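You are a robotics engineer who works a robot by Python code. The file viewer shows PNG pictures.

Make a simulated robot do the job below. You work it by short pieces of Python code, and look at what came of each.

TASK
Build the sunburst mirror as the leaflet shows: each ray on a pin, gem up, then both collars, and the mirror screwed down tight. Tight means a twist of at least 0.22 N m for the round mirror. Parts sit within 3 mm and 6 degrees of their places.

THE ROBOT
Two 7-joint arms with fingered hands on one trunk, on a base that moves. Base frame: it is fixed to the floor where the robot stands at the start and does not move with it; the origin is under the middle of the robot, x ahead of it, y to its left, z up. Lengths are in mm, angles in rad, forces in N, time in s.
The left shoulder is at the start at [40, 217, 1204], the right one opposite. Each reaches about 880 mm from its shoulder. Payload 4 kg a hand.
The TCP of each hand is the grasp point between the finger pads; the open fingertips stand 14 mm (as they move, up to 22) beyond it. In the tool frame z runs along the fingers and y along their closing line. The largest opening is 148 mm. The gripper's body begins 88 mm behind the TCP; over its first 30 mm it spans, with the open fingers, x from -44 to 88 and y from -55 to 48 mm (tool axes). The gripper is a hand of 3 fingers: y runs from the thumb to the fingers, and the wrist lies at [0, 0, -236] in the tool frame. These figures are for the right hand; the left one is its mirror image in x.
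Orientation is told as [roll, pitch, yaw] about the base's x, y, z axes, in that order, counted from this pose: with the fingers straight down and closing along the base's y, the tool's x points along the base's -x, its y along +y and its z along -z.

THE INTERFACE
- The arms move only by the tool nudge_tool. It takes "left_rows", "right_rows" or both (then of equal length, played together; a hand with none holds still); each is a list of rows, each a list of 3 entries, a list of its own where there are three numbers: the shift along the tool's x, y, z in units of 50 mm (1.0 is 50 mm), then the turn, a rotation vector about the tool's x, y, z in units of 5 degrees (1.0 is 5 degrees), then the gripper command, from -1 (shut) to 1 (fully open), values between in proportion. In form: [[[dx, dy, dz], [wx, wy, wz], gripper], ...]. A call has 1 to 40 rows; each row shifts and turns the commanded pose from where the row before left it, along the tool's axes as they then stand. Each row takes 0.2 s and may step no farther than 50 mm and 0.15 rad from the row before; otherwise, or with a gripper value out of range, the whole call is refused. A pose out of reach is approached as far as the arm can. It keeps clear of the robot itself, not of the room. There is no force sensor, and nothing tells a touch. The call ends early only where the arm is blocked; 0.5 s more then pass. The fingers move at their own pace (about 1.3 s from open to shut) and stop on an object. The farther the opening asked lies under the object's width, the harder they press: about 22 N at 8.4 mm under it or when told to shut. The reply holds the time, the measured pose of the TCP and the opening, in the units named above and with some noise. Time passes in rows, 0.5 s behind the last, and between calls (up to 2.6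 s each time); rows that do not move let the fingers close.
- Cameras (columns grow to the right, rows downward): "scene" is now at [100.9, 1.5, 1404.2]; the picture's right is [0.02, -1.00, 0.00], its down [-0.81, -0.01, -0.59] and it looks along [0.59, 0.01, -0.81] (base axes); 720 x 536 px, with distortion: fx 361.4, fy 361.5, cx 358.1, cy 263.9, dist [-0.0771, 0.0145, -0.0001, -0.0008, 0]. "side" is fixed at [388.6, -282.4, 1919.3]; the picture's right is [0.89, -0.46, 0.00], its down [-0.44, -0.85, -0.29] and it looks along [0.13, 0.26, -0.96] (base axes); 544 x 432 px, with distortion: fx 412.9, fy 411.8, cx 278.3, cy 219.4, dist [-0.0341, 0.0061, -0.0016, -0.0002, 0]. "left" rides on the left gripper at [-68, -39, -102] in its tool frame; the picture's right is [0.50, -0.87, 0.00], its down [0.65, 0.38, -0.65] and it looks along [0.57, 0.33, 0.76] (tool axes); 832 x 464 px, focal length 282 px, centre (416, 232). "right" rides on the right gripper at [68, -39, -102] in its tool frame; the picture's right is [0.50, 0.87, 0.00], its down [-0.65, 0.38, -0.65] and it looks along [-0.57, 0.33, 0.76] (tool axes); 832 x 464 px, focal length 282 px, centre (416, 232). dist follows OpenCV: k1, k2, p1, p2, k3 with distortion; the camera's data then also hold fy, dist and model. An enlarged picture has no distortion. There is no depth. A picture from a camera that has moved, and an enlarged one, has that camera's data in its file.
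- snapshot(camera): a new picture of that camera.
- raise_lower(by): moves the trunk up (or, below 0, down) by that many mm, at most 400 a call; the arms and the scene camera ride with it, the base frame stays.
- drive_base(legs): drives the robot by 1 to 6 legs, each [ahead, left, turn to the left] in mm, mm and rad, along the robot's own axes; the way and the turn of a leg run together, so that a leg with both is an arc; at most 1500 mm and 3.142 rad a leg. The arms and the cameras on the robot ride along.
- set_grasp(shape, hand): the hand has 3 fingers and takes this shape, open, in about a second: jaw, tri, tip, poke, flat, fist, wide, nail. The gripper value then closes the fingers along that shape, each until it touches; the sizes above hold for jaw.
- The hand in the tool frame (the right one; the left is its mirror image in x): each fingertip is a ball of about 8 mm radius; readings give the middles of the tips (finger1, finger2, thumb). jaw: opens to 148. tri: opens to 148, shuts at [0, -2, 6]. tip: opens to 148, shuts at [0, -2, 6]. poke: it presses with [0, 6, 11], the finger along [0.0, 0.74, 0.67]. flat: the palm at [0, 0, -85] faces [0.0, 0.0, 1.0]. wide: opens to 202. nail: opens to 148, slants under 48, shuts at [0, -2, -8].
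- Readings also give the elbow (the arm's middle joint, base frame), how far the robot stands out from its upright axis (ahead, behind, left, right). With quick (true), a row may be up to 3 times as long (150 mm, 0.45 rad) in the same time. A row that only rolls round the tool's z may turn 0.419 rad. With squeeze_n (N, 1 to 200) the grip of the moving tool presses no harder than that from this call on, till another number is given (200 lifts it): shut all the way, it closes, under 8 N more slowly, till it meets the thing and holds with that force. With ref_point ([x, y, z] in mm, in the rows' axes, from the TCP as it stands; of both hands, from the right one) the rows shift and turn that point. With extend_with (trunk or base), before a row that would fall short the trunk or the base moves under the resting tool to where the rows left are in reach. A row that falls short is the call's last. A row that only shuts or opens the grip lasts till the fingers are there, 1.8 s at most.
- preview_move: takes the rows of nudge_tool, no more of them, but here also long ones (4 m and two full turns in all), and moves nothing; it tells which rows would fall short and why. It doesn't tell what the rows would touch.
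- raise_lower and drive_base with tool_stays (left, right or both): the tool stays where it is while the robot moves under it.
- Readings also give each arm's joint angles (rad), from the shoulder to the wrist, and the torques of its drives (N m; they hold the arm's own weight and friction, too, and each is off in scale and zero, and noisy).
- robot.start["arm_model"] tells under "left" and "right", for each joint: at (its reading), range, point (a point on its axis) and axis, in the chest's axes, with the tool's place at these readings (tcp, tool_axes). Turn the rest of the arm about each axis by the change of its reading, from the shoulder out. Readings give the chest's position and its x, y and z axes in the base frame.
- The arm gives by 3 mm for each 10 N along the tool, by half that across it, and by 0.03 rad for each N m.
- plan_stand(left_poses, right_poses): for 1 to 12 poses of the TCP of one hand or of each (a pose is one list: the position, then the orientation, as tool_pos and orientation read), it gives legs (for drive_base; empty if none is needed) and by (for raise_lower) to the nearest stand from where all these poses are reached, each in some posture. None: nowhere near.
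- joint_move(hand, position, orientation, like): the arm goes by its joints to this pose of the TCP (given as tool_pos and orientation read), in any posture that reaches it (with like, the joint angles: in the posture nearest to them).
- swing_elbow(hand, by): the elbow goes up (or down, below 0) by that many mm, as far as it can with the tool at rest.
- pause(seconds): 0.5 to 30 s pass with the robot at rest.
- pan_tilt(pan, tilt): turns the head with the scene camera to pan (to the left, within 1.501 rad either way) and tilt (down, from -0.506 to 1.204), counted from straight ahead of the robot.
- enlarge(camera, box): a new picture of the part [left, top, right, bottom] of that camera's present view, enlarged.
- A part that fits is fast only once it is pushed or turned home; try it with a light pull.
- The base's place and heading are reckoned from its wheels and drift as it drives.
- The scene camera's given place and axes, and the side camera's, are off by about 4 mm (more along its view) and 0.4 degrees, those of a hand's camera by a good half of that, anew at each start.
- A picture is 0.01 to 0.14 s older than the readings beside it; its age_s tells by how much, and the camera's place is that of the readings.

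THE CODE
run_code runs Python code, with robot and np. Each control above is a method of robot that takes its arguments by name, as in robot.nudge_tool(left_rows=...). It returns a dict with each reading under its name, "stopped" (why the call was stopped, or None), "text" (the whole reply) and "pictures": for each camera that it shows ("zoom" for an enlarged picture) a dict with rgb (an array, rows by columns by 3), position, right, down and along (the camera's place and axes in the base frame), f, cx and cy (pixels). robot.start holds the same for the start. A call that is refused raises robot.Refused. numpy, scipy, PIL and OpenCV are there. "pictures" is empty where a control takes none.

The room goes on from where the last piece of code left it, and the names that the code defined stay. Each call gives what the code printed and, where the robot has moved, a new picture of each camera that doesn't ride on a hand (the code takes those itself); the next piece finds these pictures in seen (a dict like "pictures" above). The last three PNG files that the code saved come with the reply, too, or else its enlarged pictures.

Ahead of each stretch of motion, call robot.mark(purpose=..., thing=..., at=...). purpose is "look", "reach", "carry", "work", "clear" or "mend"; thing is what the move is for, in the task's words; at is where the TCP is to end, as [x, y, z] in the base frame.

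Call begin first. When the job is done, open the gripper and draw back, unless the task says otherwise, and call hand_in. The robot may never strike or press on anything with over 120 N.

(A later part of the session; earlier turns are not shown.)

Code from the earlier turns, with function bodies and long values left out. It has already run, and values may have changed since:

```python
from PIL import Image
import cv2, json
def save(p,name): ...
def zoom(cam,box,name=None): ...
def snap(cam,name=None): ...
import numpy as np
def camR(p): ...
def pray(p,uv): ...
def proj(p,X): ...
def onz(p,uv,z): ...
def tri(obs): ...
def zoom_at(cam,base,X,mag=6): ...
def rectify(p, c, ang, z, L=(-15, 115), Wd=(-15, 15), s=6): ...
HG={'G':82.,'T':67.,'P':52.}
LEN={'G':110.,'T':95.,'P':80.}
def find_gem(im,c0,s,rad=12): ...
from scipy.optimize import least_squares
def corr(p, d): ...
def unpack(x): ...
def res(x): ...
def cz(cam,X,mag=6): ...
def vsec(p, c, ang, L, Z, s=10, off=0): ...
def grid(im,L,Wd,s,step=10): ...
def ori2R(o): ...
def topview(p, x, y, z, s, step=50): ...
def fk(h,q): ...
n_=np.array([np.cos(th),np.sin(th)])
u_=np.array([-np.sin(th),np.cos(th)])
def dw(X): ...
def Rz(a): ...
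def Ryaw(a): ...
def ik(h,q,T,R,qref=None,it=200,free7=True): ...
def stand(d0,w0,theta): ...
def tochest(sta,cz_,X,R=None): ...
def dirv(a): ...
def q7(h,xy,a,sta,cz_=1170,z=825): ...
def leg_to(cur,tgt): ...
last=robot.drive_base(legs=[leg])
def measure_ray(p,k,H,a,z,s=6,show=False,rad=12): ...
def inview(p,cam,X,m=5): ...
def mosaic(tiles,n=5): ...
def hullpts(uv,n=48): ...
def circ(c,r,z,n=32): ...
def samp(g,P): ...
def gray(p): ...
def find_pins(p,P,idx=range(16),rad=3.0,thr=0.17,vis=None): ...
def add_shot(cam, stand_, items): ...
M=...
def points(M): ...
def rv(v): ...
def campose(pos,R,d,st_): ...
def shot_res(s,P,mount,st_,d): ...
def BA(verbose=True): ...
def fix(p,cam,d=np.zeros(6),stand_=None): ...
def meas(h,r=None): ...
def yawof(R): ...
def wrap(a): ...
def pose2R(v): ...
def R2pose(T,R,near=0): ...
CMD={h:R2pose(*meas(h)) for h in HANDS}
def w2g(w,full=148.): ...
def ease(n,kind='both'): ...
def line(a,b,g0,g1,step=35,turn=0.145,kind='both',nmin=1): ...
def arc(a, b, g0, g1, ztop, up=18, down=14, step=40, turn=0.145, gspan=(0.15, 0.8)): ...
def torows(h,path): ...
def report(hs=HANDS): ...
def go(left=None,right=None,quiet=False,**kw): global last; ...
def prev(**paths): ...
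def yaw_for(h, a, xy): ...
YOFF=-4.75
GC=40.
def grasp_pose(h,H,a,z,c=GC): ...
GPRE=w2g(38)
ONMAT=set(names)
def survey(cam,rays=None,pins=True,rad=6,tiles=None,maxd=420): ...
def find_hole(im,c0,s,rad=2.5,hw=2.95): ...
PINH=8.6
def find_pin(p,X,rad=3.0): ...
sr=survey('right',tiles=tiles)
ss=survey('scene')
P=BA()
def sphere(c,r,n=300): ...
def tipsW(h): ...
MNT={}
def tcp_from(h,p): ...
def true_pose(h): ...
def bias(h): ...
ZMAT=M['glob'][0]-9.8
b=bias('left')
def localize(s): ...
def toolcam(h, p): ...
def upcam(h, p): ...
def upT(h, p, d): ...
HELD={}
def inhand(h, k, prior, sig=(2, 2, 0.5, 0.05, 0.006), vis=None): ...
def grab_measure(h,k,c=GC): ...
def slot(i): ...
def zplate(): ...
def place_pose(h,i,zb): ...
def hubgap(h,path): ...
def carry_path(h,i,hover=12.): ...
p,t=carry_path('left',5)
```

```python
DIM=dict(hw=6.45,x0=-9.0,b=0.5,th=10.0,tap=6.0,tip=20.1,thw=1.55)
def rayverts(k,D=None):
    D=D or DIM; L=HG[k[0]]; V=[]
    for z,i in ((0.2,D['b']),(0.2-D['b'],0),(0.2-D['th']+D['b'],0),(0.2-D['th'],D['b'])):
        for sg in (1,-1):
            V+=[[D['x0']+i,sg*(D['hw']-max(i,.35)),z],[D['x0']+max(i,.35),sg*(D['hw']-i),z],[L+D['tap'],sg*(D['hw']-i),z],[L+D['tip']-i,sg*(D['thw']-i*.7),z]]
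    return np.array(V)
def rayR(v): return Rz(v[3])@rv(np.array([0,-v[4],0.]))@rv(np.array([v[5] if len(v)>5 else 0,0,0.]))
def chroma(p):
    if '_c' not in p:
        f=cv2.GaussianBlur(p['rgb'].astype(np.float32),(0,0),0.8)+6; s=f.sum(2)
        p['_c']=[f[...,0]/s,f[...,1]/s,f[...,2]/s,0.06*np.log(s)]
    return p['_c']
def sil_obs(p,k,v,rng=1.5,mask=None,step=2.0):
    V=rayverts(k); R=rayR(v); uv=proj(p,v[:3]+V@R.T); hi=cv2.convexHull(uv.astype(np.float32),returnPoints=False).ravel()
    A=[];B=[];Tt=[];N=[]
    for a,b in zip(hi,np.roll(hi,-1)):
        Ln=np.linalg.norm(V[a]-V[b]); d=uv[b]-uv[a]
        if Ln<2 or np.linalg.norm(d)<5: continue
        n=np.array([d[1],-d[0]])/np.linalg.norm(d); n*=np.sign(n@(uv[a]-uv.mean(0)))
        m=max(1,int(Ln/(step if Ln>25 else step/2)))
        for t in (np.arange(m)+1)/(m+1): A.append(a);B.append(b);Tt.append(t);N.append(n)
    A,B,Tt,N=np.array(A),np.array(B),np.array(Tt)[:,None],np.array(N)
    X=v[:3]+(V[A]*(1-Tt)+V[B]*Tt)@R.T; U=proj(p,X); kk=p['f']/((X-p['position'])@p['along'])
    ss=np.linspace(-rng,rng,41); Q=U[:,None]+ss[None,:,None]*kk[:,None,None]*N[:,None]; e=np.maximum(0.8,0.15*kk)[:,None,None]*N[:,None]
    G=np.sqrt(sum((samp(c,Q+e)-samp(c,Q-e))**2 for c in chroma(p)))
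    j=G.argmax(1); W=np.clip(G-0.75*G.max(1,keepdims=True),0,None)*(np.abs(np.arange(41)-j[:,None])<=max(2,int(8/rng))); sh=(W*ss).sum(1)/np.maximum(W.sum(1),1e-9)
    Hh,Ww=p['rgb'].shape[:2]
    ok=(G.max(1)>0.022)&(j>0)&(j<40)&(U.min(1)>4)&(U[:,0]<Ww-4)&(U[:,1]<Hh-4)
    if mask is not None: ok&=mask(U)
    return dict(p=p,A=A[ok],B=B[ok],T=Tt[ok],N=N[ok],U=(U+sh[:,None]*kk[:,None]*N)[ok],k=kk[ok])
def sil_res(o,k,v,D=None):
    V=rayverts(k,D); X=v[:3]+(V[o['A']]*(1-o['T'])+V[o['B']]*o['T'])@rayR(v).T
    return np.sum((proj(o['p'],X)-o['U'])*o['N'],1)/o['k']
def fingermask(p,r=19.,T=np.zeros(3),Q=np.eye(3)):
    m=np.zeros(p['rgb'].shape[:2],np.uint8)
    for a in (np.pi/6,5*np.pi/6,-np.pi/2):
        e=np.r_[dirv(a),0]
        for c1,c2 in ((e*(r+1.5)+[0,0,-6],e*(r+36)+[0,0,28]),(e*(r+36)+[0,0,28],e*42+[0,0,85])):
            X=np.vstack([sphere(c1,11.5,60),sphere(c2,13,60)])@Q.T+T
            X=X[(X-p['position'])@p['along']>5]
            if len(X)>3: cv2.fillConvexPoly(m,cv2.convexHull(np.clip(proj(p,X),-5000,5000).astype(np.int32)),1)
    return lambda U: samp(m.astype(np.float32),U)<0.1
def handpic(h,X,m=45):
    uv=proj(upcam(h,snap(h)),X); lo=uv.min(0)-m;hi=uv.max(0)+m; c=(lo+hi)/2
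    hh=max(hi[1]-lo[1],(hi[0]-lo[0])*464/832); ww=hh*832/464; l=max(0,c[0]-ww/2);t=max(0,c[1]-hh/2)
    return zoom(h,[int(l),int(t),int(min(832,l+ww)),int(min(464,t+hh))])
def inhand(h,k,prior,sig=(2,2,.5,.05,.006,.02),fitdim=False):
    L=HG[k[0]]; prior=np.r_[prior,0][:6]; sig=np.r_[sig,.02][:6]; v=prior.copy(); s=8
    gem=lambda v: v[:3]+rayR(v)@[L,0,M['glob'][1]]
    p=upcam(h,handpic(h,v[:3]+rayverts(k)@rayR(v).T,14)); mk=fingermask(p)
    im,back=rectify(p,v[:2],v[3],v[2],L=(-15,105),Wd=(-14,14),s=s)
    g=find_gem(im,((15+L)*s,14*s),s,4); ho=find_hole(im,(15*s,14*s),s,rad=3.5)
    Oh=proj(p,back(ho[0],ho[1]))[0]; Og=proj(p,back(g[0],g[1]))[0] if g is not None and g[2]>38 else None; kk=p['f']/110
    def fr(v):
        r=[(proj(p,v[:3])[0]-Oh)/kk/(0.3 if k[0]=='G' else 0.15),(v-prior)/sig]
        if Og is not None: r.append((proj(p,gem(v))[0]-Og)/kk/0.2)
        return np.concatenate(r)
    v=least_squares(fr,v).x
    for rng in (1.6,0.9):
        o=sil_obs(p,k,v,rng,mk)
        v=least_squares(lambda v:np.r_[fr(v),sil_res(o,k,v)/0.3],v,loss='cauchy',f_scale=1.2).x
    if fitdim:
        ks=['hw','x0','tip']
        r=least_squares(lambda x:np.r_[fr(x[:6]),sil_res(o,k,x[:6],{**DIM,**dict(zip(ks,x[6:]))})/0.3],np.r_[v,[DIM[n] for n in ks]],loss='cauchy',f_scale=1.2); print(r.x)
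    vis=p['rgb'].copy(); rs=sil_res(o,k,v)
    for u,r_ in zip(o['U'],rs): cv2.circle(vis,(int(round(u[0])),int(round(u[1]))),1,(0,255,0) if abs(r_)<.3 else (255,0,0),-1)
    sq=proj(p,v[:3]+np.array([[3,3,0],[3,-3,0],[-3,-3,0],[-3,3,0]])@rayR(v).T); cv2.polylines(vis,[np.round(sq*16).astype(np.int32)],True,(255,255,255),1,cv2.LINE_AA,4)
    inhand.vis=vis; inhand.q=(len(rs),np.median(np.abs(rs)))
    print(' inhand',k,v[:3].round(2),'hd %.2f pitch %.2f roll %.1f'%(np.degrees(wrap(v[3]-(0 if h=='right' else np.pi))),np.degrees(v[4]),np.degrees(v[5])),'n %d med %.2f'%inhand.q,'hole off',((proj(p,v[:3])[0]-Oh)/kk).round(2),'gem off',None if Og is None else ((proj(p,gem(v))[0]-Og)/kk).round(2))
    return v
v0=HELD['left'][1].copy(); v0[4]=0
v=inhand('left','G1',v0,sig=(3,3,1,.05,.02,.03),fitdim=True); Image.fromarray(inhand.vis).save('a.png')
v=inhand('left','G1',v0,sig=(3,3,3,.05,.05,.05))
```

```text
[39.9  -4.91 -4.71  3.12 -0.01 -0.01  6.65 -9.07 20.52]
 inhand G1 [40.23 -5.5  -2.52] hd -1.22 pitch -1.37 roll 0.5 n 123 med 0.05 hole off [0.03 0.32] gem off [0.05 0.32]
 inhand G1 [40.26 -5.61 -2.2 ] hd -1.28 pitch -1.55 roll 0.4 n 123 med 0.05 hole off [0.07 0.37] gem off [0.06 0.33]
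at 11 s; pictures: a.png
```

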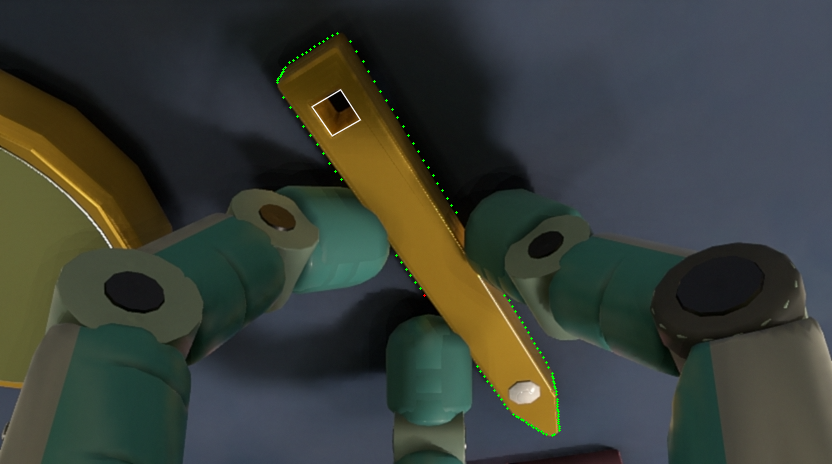

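```python
_sil_obs0=sil_obs
def sil_obs(p,k,v,rng=1.5,mask=None,step=2.0):
    o=_sil_obs0(p,k,v,rng,mask,step)
    if len(o['U'])==0: return o
    if '_f' not in p: p['_f']=[p['rgb'][...,c].astype(np.float32) for c in range(3)]
    for it in range(2):
        ss=np.linspace(-3,3,25); Q=o['U'][:,None]+ss[None,:,None]*o['N'][:,None]
        F=np.stack([samp(c,Q) for c in p['_f']],-1); ci=F[:,:4].mean(1);co=F[:,-4:].mean(1); d=ci-co
        t=np.clip(np.sum((F-co[:,None])*d[:,None],-1)/(np.sum(d*d,-1)[:,None]+1e-6),0,1)
        sh=(t.mean(1)-0.5)*6.25*(np.linalg.norm(d,axis=1)>14); o['U']=o['U']+sh[:,None]*o['N']
    return o
ks=['hw','x0','tip','tap']
for cam,k,s_ in (('right','G4',sr),('right','P5',sr),('scene','G3',ss),('scene','T1',ss),('scene','P1',ss),('scene','P4',ss)):
    bf=fix(snap(cam),cam); p=fix(zoom_at(cam,bf,[P[k+'h'],P[k+'g']],2.3 if cam!='scene' else 6),cam,s_['d'])
    v=np.r_[P[k+'h'],M['ray'][k][2],0,0]; o=sil_obs(p,k,v,1.0)
    r=least_squares(lambda x:np.r_[x[0]/.1,sil_res(o,k,v+[*(x[0]*dirv(v[3])+x[1]*dirv(v[3]+np.pi/2)),0,x[2],0,0],{**DIM,**dict(zip(ks,x[3:]))})/0.3],np.r_[0,0,0,[DIM[n] for n in ks]],loss='cauchy',f_scale=1.); print(cam,k,r.x,np.median(np.abs(r.fun))*.3,len(o['U']))
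```

```text
right G4 [ 0.   -0.    0.    6.41 -8.89 19.4   6.18] 0.06304875961184284 150
right P5 [-0.    0.48 -0.    6.42 -8.76 19.96  6.24] 0.03945593143496223 126
scene G3 [ 0.   -0.04  0.    6.45 -8.91 19.48  5.64] 0.0262351784208295 157
scene T1 [-0.   -0.01  0.    6.41 -8.79 19.65  6.09] 0.03760089905120854 141
scene P1 [-0.   -0.31  0.    6.34 -8.82 19.66  6.06] 0.03146003254379453 127
scene P4 [ 0.    0.05  0.    6.56 -8.7  19.86  5.44] 0.03212415183852454 127
at 11 s; pictures: 292_zoom.png, 294_zoom.png, 296_zoom.png
```

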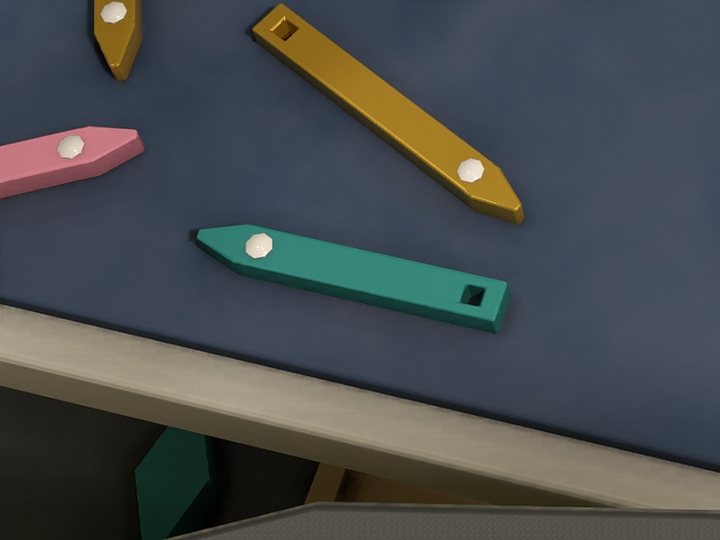

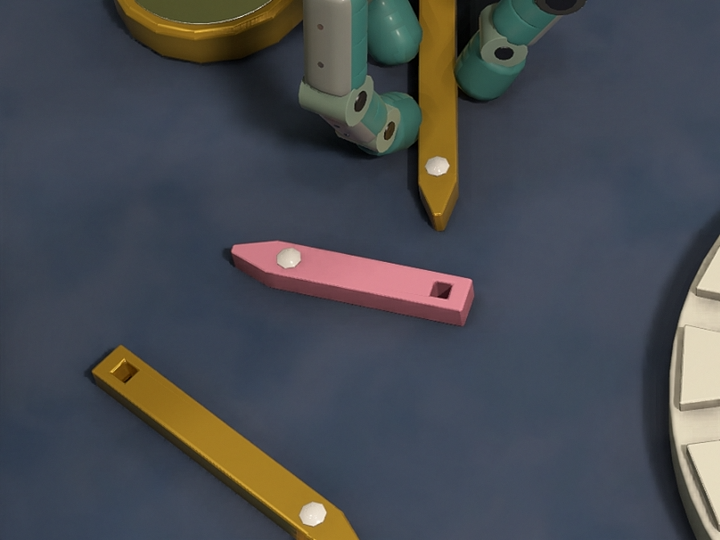

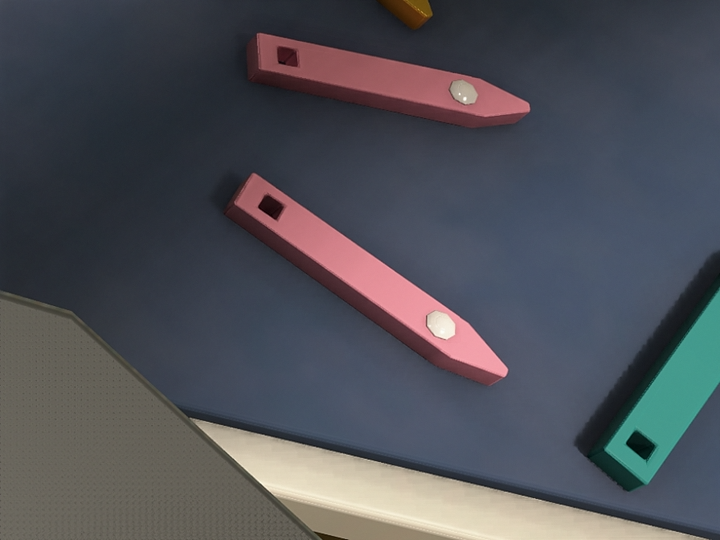

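```python
DIM.update(hw=6.45,x0=-8.9,tip=19.85)
v=inhand('left','G1',v0,sig=(3,3,3,.05,.05,.05))
v=inhand('left','G1',v0,sig=(3,3,.5,.05,.006,.02)); HELD['left']=('G1',v)
p,t=carry_path('left',5)
robot.mark(purpose='carry',thing='gold ray',at=t[:3].tolist())
go(left=p)
v=inhand('left','G1',v,sig=(3,3,3,.05,.05,.05)); Image.fromarray(inhand.vis).save('a.png')
_=snap('left','b.png')
```

```text
inhand G1 [39.7  -4.43 -6.01] hd -0.69 pitch 0.25 roll -0.0 n 125 med 0.03 hole off [-0.15 -0.11] gem off [-0.08  0.03]
 inhand G1 [39.69 -4.43 -6.02] hd -0.69 pitch 0.25 roll -0.0 n 125 med 0.03 hole off [-0.15 -0.1 ] gem off [-0.08  0.01]
left t=16 [572.7  96.2 852.2] yaw -70.0 err [0.5 1.9 0.2] [-0.  1.  3.] w 15.0 q [ 1.5   0.17 -1.85  1.58 -2.09  1.52 -2.38]
 inhand G1 [39.95 -1.99 -6.36] hd -0.10 pitch -0.64 roll 2.7 n 55 med 0.22 hole off [ 0.57 -0.4 ] gem off None
at 16 s; pictures: scene, side, a.png, b.png
```

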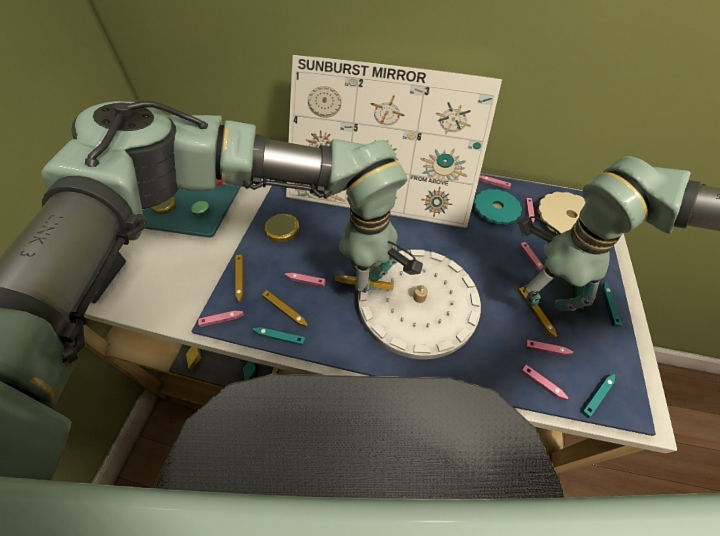

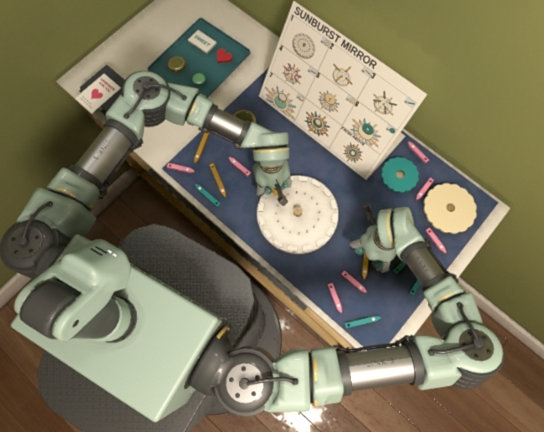

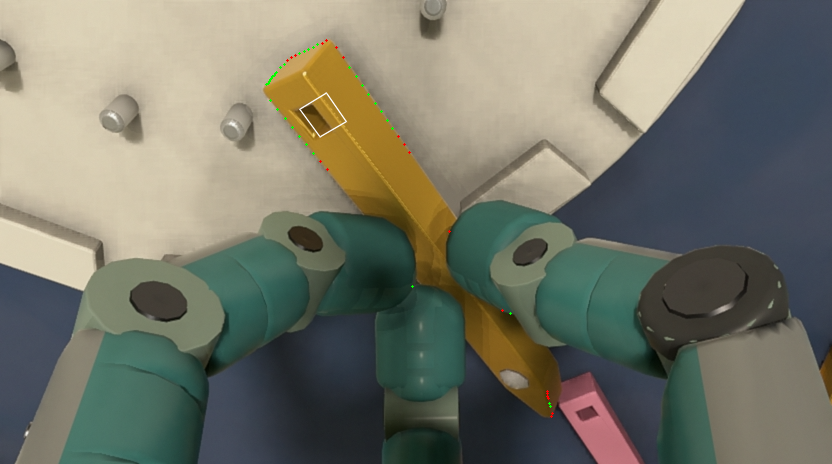

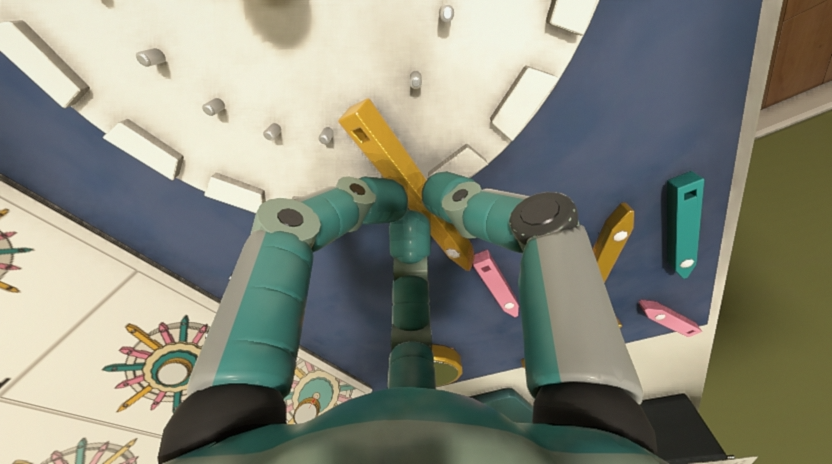

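```python
print(last['left_fingertips'])
best=None
for roll in (-0.7,-0.5,0.5,0.7):
  for dz in (-9,-6):
    pr_=np.array([39.7,0.5,dz,np.pi,0,roll])
    try: v=inhand('left','G1',pr_,sig=(3,4,3,.05,.05,.3))
    except Exception as e: print(e); continue
    sc_=inhand.q[0]*(0.3-inhand.q[1])
    if best is None or sc_>best[0]: best=(sc_,v,inhand.vis)
Image.fromarray(best[2]).save('a.png'); print(best[1])
_=zoom('scene',[320,235,420,310],'b.png'); _=zoom('side',[240,150,330,222],'c.png')
```

```text
[[-9.0, 7.1, 2.4], [6.9, 5.1, 3.9], [-0.7, -14.3, 5.7]]
 inhand G1 [39.58  2.41 -8.92] hd 0.12 pitch 0.79 roll -21.0 n 24 med 0.33 hole off [-0.22 -0.01] gem off None
 inhand G1 [40.08  1.13 -5.91] hd 0.94 pitch 0.75 roll -49.3 n 24 med 0.15 hole off [0.08 0.05] gem off None
 inhand G1 [39.42  2.34 -9.09] hd 0.01 pitch -1.07 roll -23.0 n 30 med 0.27 hole off [-0.05  0.02] gem off None
 inhand G1 [39.77  1.63 -7.22] hd 0.36 pitch -0.57 roll -23.4 n 27 med 0.23 hole off [-0.    0.07] gem off None
 inhand G1 [39.2   0.81 -8.69] hd -0.22 pitch -5.36 roll 27.1 n 58 med 0.09 hole off [ 1.15 -0.44] gem off None
 inhand G1 [39.06  0.76 -8.7 ] hd 0.04 pitch -6.35 roll 26.4 n 56 med 0.07 hole off [ 1.3  -0.33] gem off None
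 inhand G1 [40.11  0.12 -5.26] hd 0.39 pitch -1.90 roll 36.1 n 73 med 0.13 hole off [ 0.7  -0.13] gem off None
 inhand G1 [40.14  0.05 -4.96] hd 0.33 pitch -2.04 roll 36.4 n 73 med 0.15 hole off [ 0.63 -0.19] gem off None
[39.06  0.76 -8.7   3.14 -0.11  0.46]
at 16 s; pictures: a.png, b.png, c.png
```

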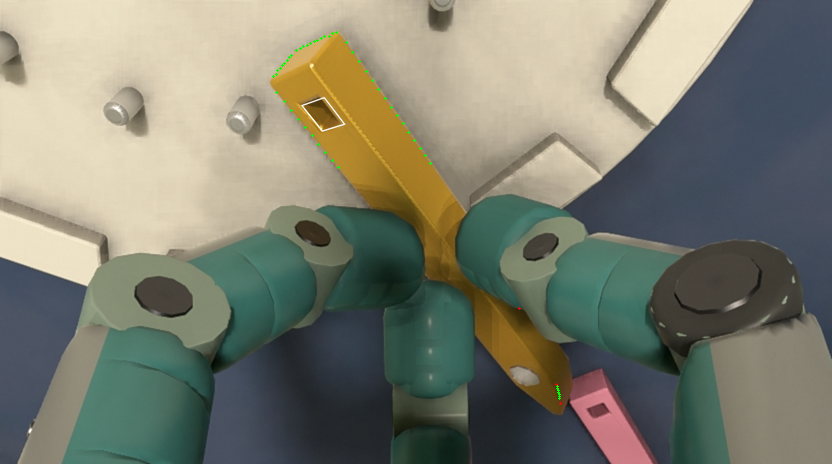

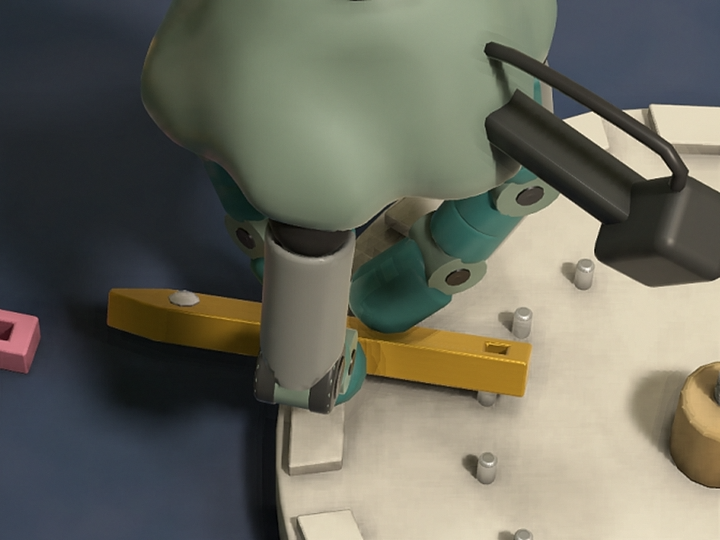

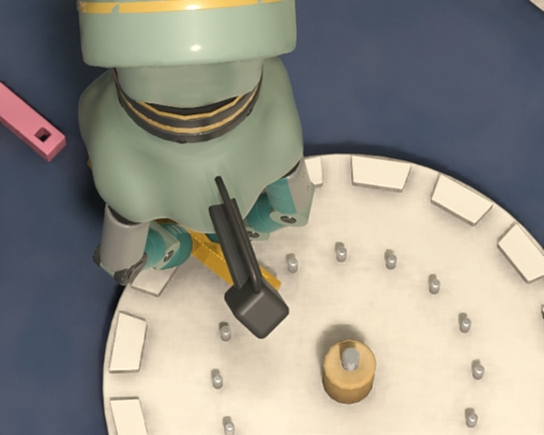

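```python
b=bias('left'); tp=true_pose('left'); t=tp.copy(); t[:2]+=62*n_+85*u_; t[2]=ZMAT+23.5; t[4:]=0
print(dw(t),t)
mid=t.copy(); mid[2]=tp[2]+6
p=line(CMD['left'],CMD['left']+[0,0,6,0,0,0],-1,-1,kind='in')+line(CMD['left']+[0,0,6,0,0,0],mid-b,-1,-1,step=22)+line(mid-b,t-b,-1,-1,step=10)
robot.mark(purpose='mend',thing='gold ray',at=t[:3].tolist())
go(left=p)
print(last['left_fingertips'])
_=zoom('left',[270,70,560,290],'a.png'); _=zoom('scene',[275,205,375,285],'b.png')
```

```text
[[244.79 618.3 ]] [600.77 197.23 831.7   -1.22   0.     0.  ]
left t=19 [599.5 197.8 833.6] yaw -69.9 err [-0.2  2.   2.6] [1. 3. 1.] w 15.0 q [ 1.48  0.25 -1.86  1.32 -2.02  1.48 -2.7 ]
[[-9.0, 7.1, 2.4], [6.9, 5.1, 3.9], [-0.7, -14.3, 5.7]]
at 19 s; pictures: scene, side, a.png, b.png
```

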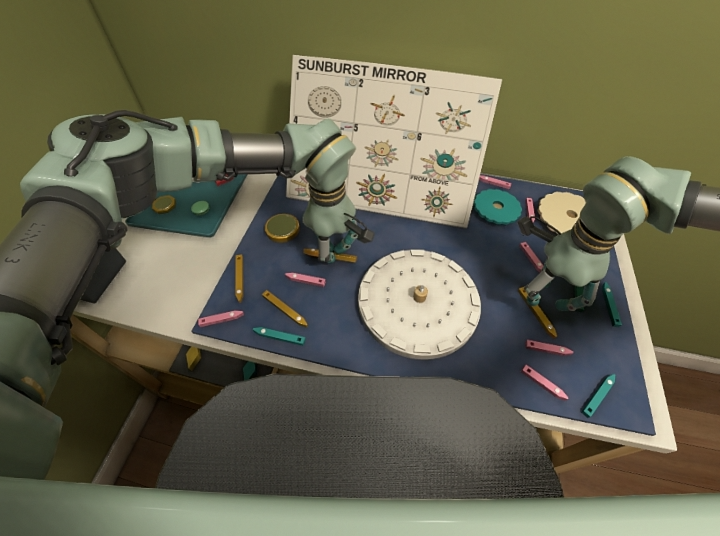

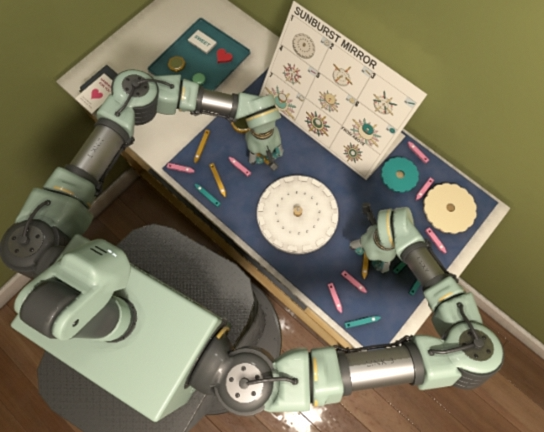

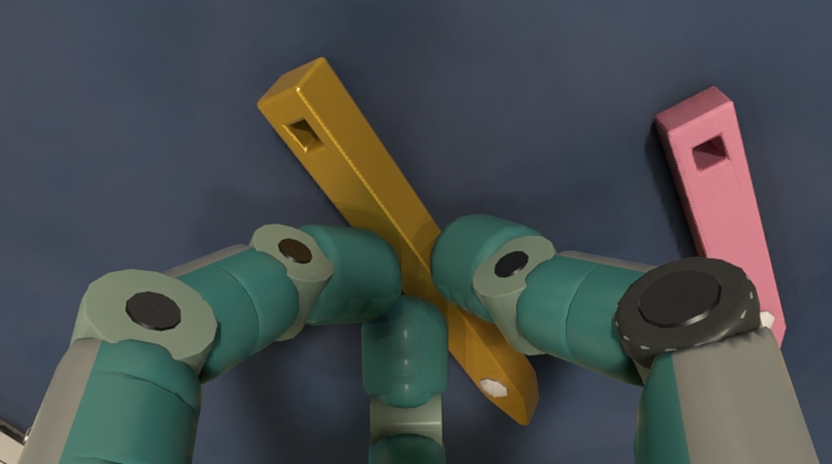

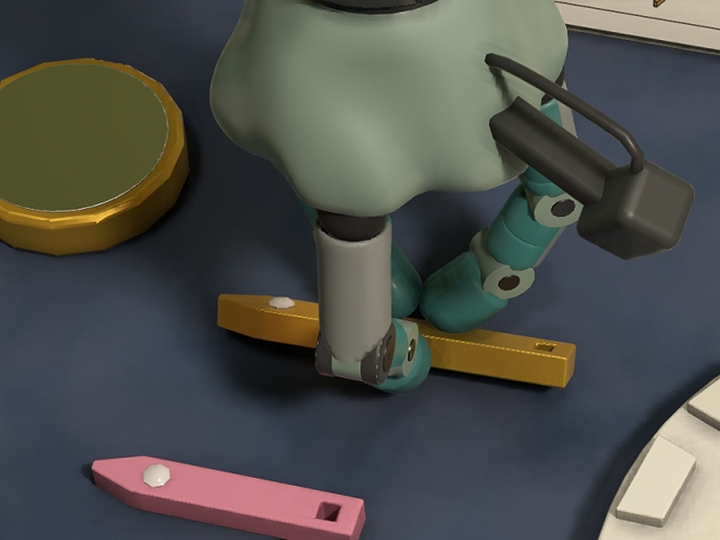

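```python
pa=fix(zoom('left',[270,70,560,290]),'left'); pb=fix(zoom('scene',[275,205,375,285]),'scene')
Xh,e1=tri([(pa,(304,135)),(pb,(545,346))]); Xg,e2=tri([(pa,(492,386)),(pb,(281,302))]); print(Xh,e1,Xg,e2)
low=min(Xh[2],Xg[2]-.7)-(6.5*np.sin(.6)+10*np.cos(.6)); gap=low-ZMAT; print('gap',gap)
t=CMD['left'].copy(); t[2]-=float(np.clip(gap+0.5,0,8))
go(left=line(CMD['left'],t,-1,-1,step=4)+[(t,GPRE)])
print(last['left_fingertips'])
_=zoom('left',[270,70,560,290],'a.png'); _=zoom('scene',[275,205,375,285],'b.png')
```

```text
[614.28 157.75 825.64] [np.float64(0.5788563441558038), np.float64(0.5788563441559733)] [585.15 234.55 823.53] [np.float64(0.23126200804569805), np.float64(0.23126200804571084)]
gap 2.69899911571531
left t=20 [600.4 197.8 829. ] yaw -69.9 err [0.7 2.  1.2] [1. 5. 2.] w 39.3 q [ 1.47  0.25 -1.86  1.32 -2.02  1.47 -2.7 ]
[[-24.4, 14.3, 5.8], [24.7, 13.5, 5.8], [-0.4, -26.4, 5.0]]
at 20 s; pictures: scene, side, a.png, b.png
```

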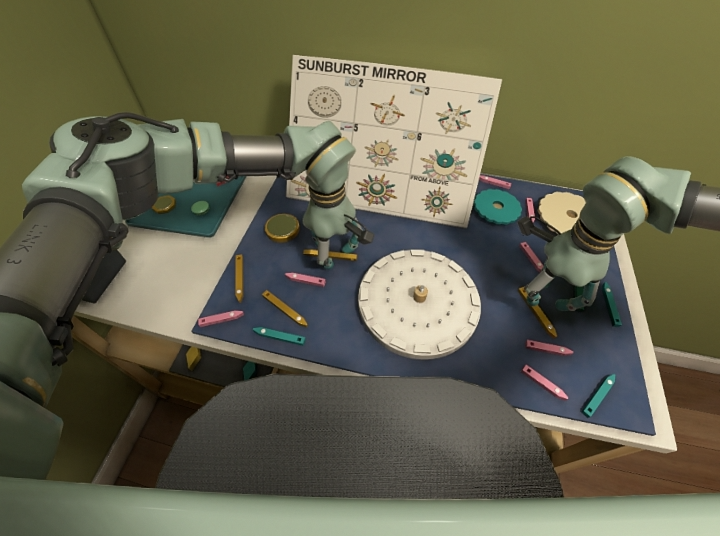

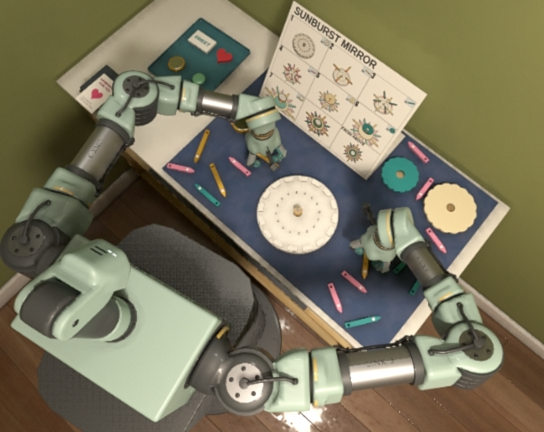

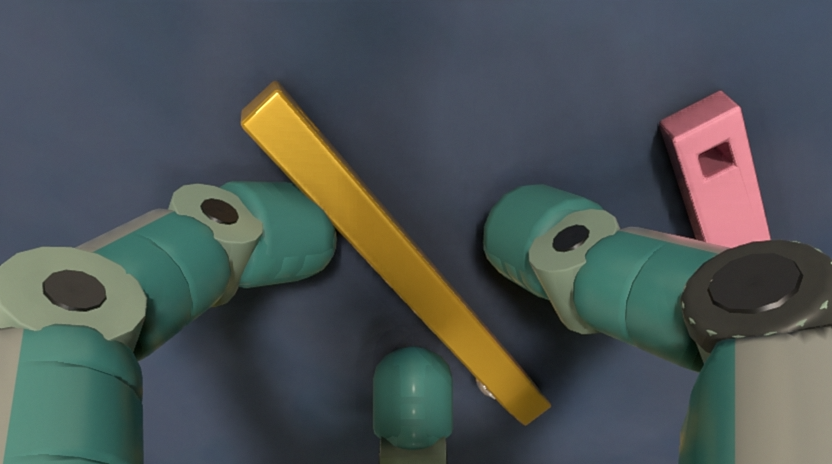

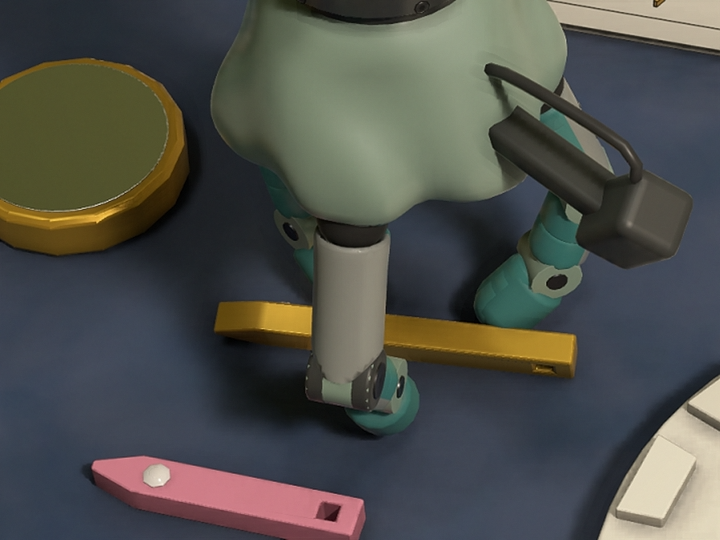

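```python
s_=survey('left'); d=localize(s_) if s_ else np.zeros(6); print(d,s_['names'])
pa=fix(zoom('left',[270,70,560,290]),'left',d); pb=fix(zoom('scene',[275,205,375,285]),'scene')
A=onz(pa,[(243,122),(281,93),(495,379),(516,360)],ZMAT+12.9); print(A, np.linalg.norm(A[0]-A[1]),np.linalg.norm(A[0]-A[2]))
a=np.arctan2(*(A[2]-A[0])[[1,0]]); v=np.r_[A[0][:2]+8.9*dirv(a),ZMAT+6.45,a,0,np.pi/2]
print(rayR(v)[:,2])
for rng in (2,1):
    o=sil_obs(pa,'G1',v,rng); o2=sil_obs(pb,'G1',v,rng)
    r=least_squares(lambda x:np.r_[sil_res(o,'G1',v+[x[0],x[1],0,x[2],0,0]),0.3*sil_res(o2,'G1',v+[x[0],x[1],0,x[2],0,0])]/.3,np.zeros(3),loss='cauchy'); v=v+[r.x[0],r.x[1],0,r.x[2],0,0]
print(v,np.degrees(v[3]),np.median(np.abs(sil_res(o,'G1',v))),np.median(np.abs(sil_res(o2,'G1',v))))
T,Q=upT('left',snap('left'),d); print(T,true_pose('left'))
tips=T+(np.array(last['left_fingertips'])*[-1,1,-1])@Q.T
nrm=rayR(v)[:,2]; print('tips along, off gem face, height',[(round((x-v[:3])@rayR(v)[:,0],1),round((x-v[:3])@nrm,1),round(x[2]-ZMAT,1)) for x in tips])
vs_=pa['rgb'].copy()
for u in proj(pa,v[:3]+rayverts('G1')@rayR(v).T): cv2.circle(vs_,(int(u[0]),int(u[1])),2,(255,0,0),-1)
Image.fromarray(vs_).save('a.png'); vside=v.copy()
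```

```text
[-0.88 -1.04 -1.04  4.2  -1.08 -0.9 ] ['G2g', 'G3g', 'G3h']
[[626.16 153.21 821.1 ]
 [617.29 149.33 821.1 ]
 [585.12 230.01 821.1 ]
 [579.15 224.11 821.1 ]] 9.685680742172076 87.08170672438183
[0.88 0.47 0.  ]
[623.21 161.05 814.65   2.03   0.     1.57] 116.5558077904149 0.17103964969282373 0.4484509518409584
[601.31 194.53 830.25] [600.62 196.58 830.48  -1.22   0.    -0.  ]
tips along, off gem face, height [(np.float64(13.9), np.float64(6.8), np.float64(16.3)), (np.float64(62.8), np.float64(11.6), np.float64(16.2)), (np.float64(42.3), np.float64(-30.9), np.float64(17.0))]
at 20 s; pictures: a.png
```

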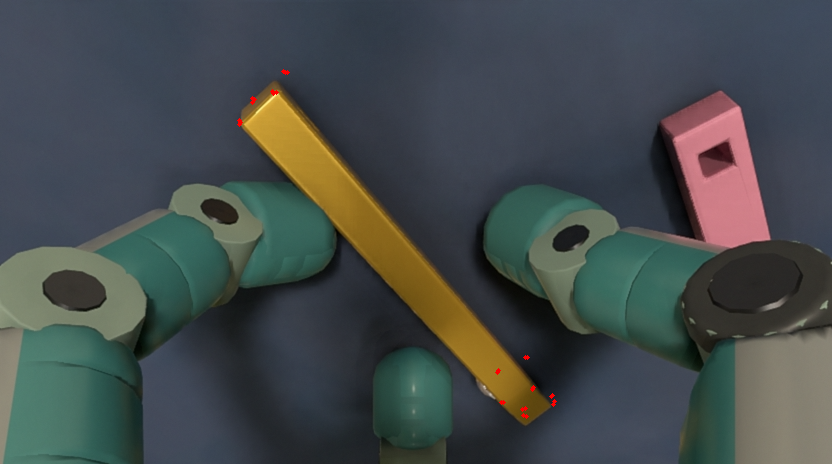

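```python
pa=fix(zoom('left',[270,70,560,290]),'left'); pb=fix(zoom('scene',[290,225,370,285]),'scene'); pb0=fix(zoom('scene',[275,205,375,285]),'scene')
for a_,b_ in (((243,122),(575,334)),((281,93),(576,362)),((527,424),(217,302)),((550,405),(215,327))): print(tri([(pa,a_),(pb0,b_)]))
pc_=fix(zoom('side',[230,130,300,186]),'side')
best=[]
for roll in (1.2,1.57,1.9):
    v=vside.copy(); v[5]=roll
    for rng in (2.5,2,1.5,1):
        os_=[sil_obs(p,'G1',v,rng) for p in (pa,pb)]
        v=least_squares(lambda x:np.concatenate([sil_res(o,'G1',x)/.3 for o in os_]+[(x-v)/[3,3,3,.1,.1,.3]]),v,loss='cauchy').x
    m=[np.median(np.abs(sil_res(o,'G1',v))) for o in os_]; print(v[:3],np.degrees(v[3:]),m); best.append((sum(m),v))
v=min(best,key=lambda t:t[0])[1]; vside=v.copy(); V=v[:3]+rayverts('G1')@rayR(v).T; print('low',V[:,2].min()-ZMAT,'high',V[:,2].max()-ZMAT)
ims=[]
for p in (pa,pb,pc_):
    im=p['rgb'].copy()
    for u in proj(p,V): cv2.circle(im,(int(u[0]),int(u[1])),1,(255,0,0),-1)
    ims.append(im)
for im,n in zip(ims,'abc'): Image.fromarray(im).save(n+'.png')
```

```text
(array([625.46, 154.5 , 821.69]), [np.float64(0.6305234685839263), np.float64(0.6305234685840362)])
(array([617.32, 149.95, 820.42]), [np.float64(1.7205687131351954), np.float64(1.7205687131350722)])
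(array([576.72, 253.23, 819.68]), [np.float64(0.4799278341738797), np.float64(0.4799278341739612)])
(array([569.72, 248.68, 817.69]), [np.float64(0.33789951816362), np.float64(0.337899518163565)])
[625.54 164.52 811.72] [116.45   0.71  72.64] [np.float64(0.13965866521114997), np.float64(0.10449991203398423)]
[625.54 164.52 811.72] [116.45   0.71  72.64] [np.float64(0.14004734340902933), np.float64(0.10410049913701044)]
[625.54 164.52 811.72] [116.45   0.71  72.64] [np.float64(0.14007377785939729), np.float64(0.10470664944345531)]
low -5.518383394199759 high 10.675489049701014
at 20 s; pictures: a.png, b.png, c.png
```

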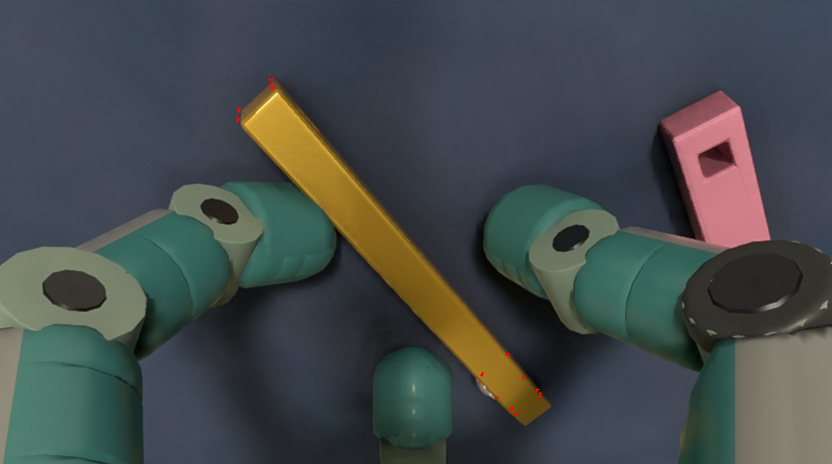

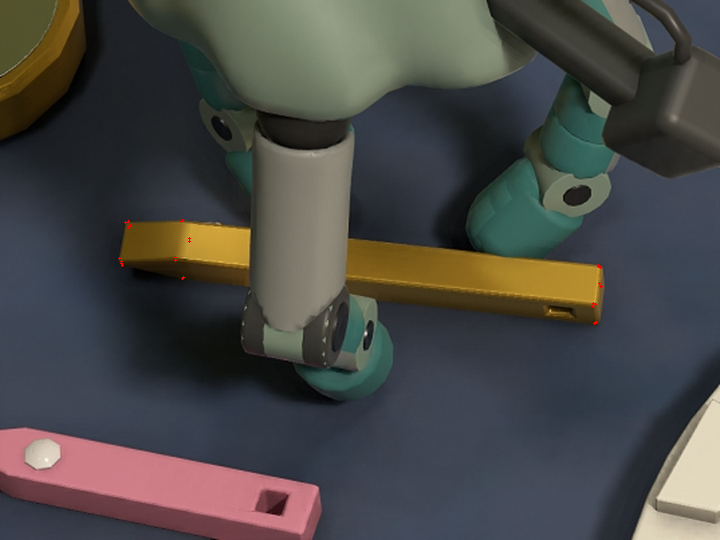

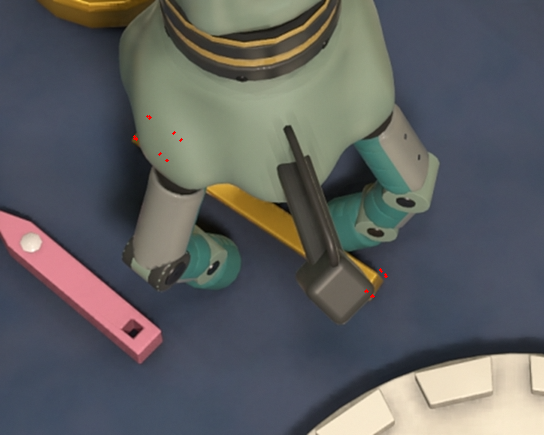

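```python
tp=true_pose('left'); b=bias('left'); a=np.radians(116.4); f=-dirv(a-np.pi/2); 
E=np.array([625.5,154.5]); y=a-np.pi
# both finger balls 8.3 mm off the gem face, centre 14.6 mm over the mat
c=E+49*dirv(a); start=np.r_[c-f*8.3-Rz(y)[:2,1]*13.9,ZMAT+14.6+5.8,y,0,0]
print(tp,start,f)
steps=[(0,0),(2.7,1.2),(5.5,2.2),(8.3,3.0),(11,3.5),(13,3.9)]
p=[((CMD['left']+start-b)/2,GPRE)]+[(start-b+np.r_[f*df,dz,0,0,0],GPRE) for df,dz in steps]
robot.mark(purpose='mend',thing='gold ray',at=(p[-1][0][:3]).tolist())
go(left=p)
_=zoom('left',[270,70,560,290],'a.png'); _=zoom('scene',[275,205,375,285],'b.png')
```

```text
[600.62 196.58 830.48  -1.22   0.    -0.  ] [598.7  195.9  828.6   -1.11   0.     0.  ] [-0.9  -0.44]
left t=22 [586.1 188.6 832.1] yaw -63.9 err [ 0.  -0.8  2.2] [-4.  7.  3.] w 39.1 q [ 1.47  0.27 -1.86  1.4  -2.05  1.48 -2.54]
at 22 s; pictures: scene, side, a.png, b.png
```

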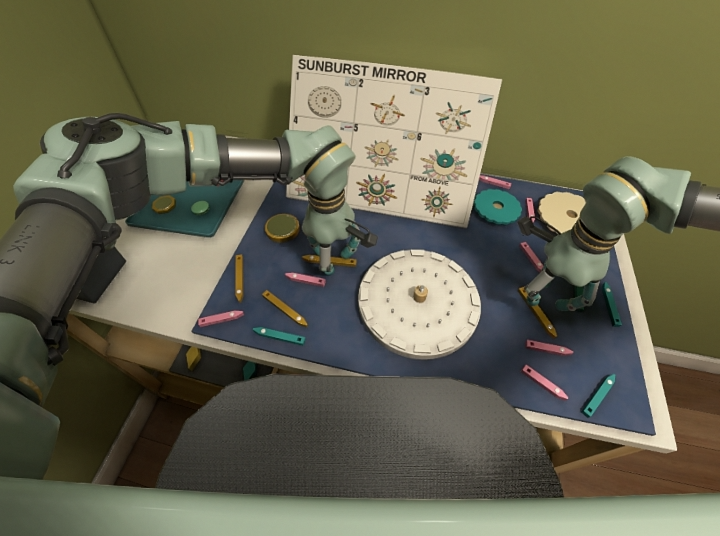

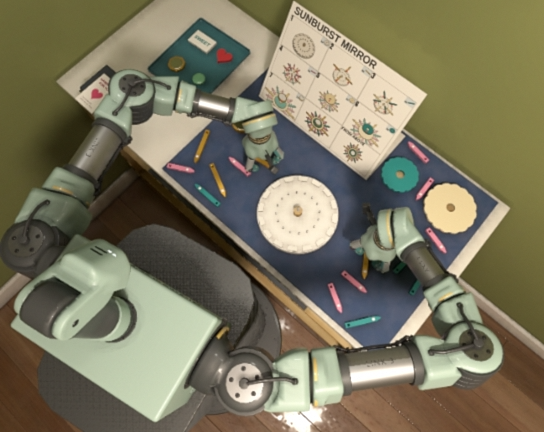

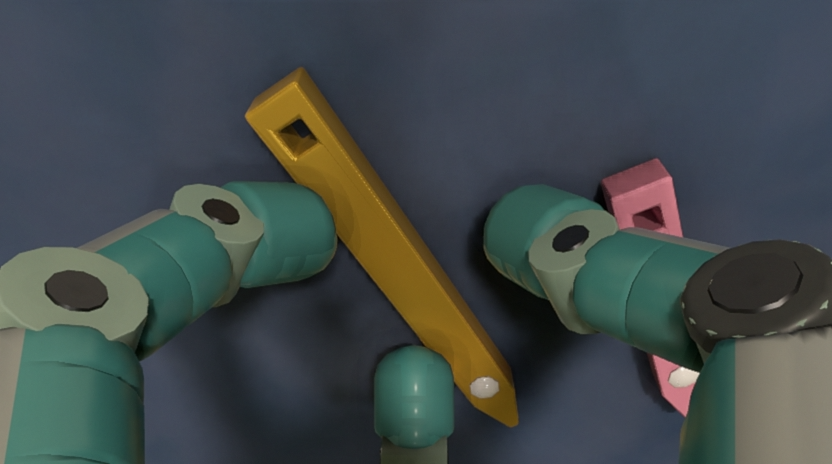

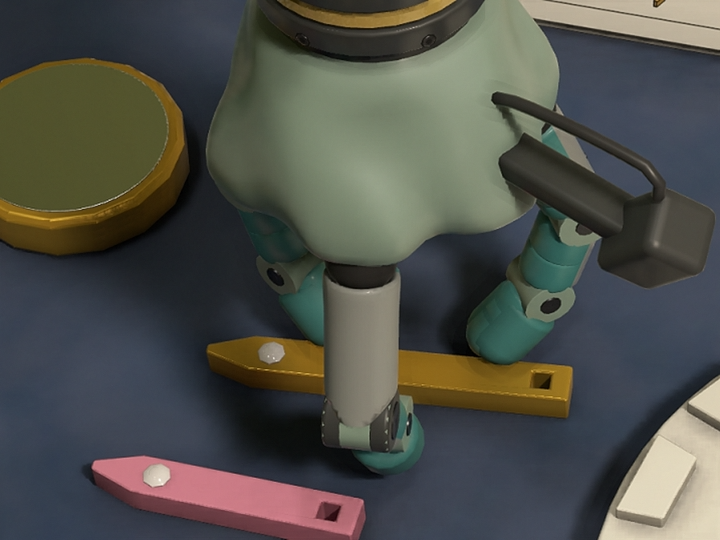

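```python
pa=fix(zoom('left',[270,70,560,290]),'left'); Hh=onz(pa,(298,137),M['glob'][0])[0]; Gg=onz(pa,(484,387),M['glob'][0]+.9)[0]
M['ray']['G1n']=None; del M['ray']['G1n']
T,Q=upT('left',snap('left'),np.zeros(6)); hl=Q.T@(Hh-T); gl=Q.T@(Gg-T); hd=np.arctan2(*(gl-hl)[[1,0]])
v=inhand('left','G1',np.r_[hl,hd,0,0],sig=(3,3,3,.05,.02,.02)); Image.fromarray(inhand.vis).save('c.png')
def to_grasp(h,v,zover,c=GC):
    # command that puts the hand 'zover' above the mat on the ray seen at v in the hand frame
    hd0=0 if h=='right' else np.pi; dy=wrap(v[3]-hd0); cpt=v[:3]+c*rayR(v)[:,0]
    d=np.r_[cpt[:2]-Rz(dy)[:2,1]*YOFF,cpt[2]-9.8+zover]
    return CMD[h]+np.r_[Rz(CMD[h][3])@d,dy,0,0]
t=to_grasp('left',v,13.0); print(t-CMD['left'],true_pose('left'))
m=t.copy(); m[2]=CMD['left'][2]-1.5
robot.mark(purpose='mend',thing='gold ray',at=t[:3].tolist())
go(left=line(CMD['left'],m,GPRE,GPRE,step=6,kind='in')+line(m,t,GPRE,GPRE,step=5,kind='out'))
print(last['left_fingertips'],true_pose('left'))
v=inhand('left','G1',np.r_[40,-4.75,-4.5,np.pi,0,0],sig=(3,3,3,.05,.02,.02)); Image.fromarray(inhand.vis).save('c.png')
```

```text
inhand G1 [ 38.89   3.28 -12.55] hd 0.89 pitch -0.12 roll -0.3 n 126 med 0.04 hole off [-0.05  0.17] gem off [0.02 0.13]
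[ 6.11  4.35 -9.43  0.02  0.    0.  ] [588.5  188.52 830.51  -1.12   0.     0.  ]
left t=23 [594.5 195.8 824. ] yaw -62.9 err [2.3 2.1 3.6] [-2.  5.  5.] w 39.1 q [ 1.46  0.26 -1.86  1.34 -2.04  1.47 -2.56]
[[-22.7, 12.7, 5.6], [22.4, 13.3, 5.7], [-0.4, -26.4, 5.0]] [594.37 194.49 824.72  -1.1    0.     0.  ]
 inhand G1 [40.88 -6.31 -5.57] hd -0.20 pitch -0.15 roll 0.0 n 128 med 0.03 hole off [-0.04  0.14] gem off None
at 23 s; pictures: scene, side, c.png
```

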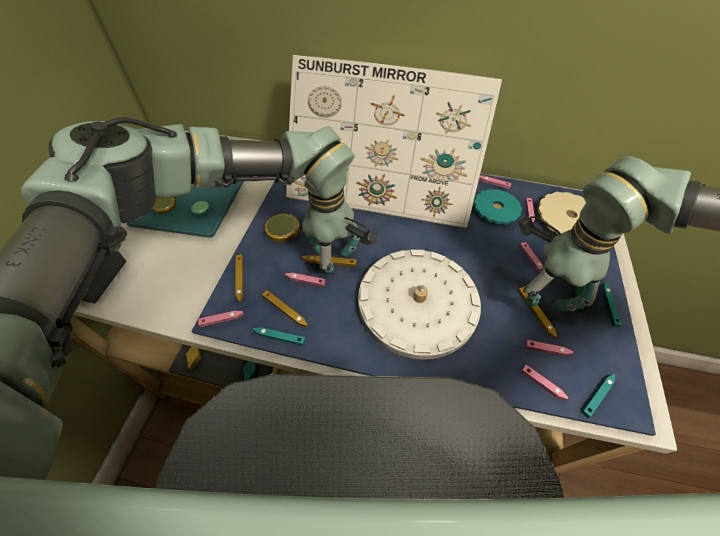

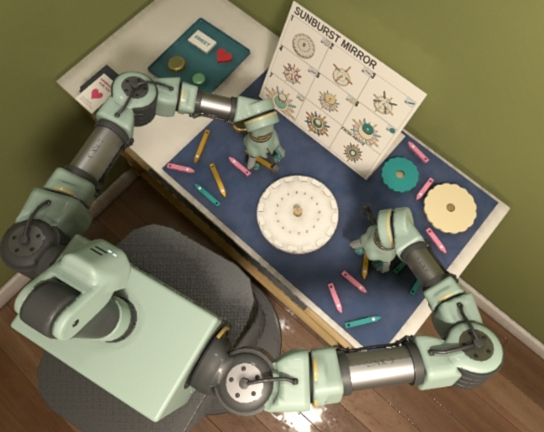

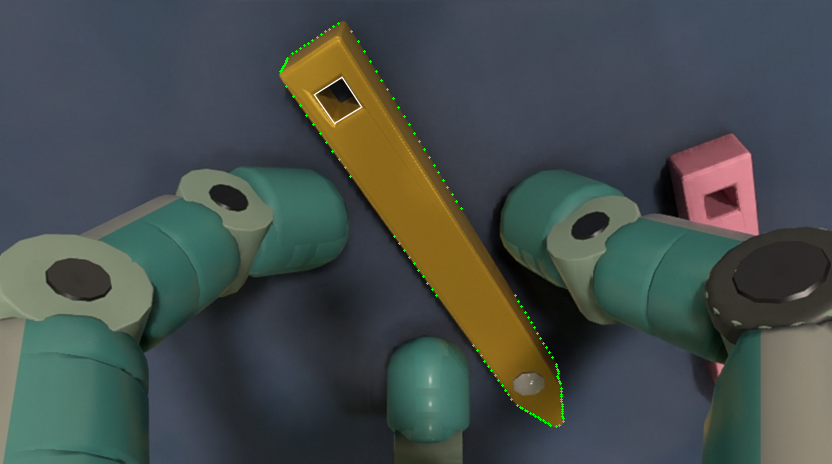

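```python
print(last['left_joint torques'])
t=CMD['left']+[0,0,-2,0,0,0]
go(left=[(t,GPRE)])
print(last['left_joint torques'],last['left_fingertips'],true_pose('left'))
v=inhand('left','G1',np.r_[40.5,-6,-4.5,np.pi,0,0],sig=(3,3,3,.05,.02,.02)); Image.fromarray(inhand.vis).save('c.png')
```

```text
[14.95, 1.34, 7.73, -0.44, -0.07, 0.2, -0.05]
left t=23 [594.7 195.7 823.7] yaw -62.9 err [2.5 2.  5.3] [-2.  7.  1.] w 39.1 q [ 1.45  0.26 -1.86  1.34 -2.04  1.47 -2.55]
[12.67, 0.11, 6.7, -0.79, 0.01, 0.28, 0.03] [[-22.7, 12.7, 5.6], [24.3, 11.7, 6.8], [-0.4, -26.4, 5.0]] [594.69 193.22 823.22  -1.1    0.    -0.  ]
 inhand G1 [40.71 -6.38 -5.47] hd -0.19 pitch -0.03 roll 0.3 n 128 med 0.03 hole off [0.02 0.2 ] gem off None
at 23 s; pictures: scene, side, c.png
```

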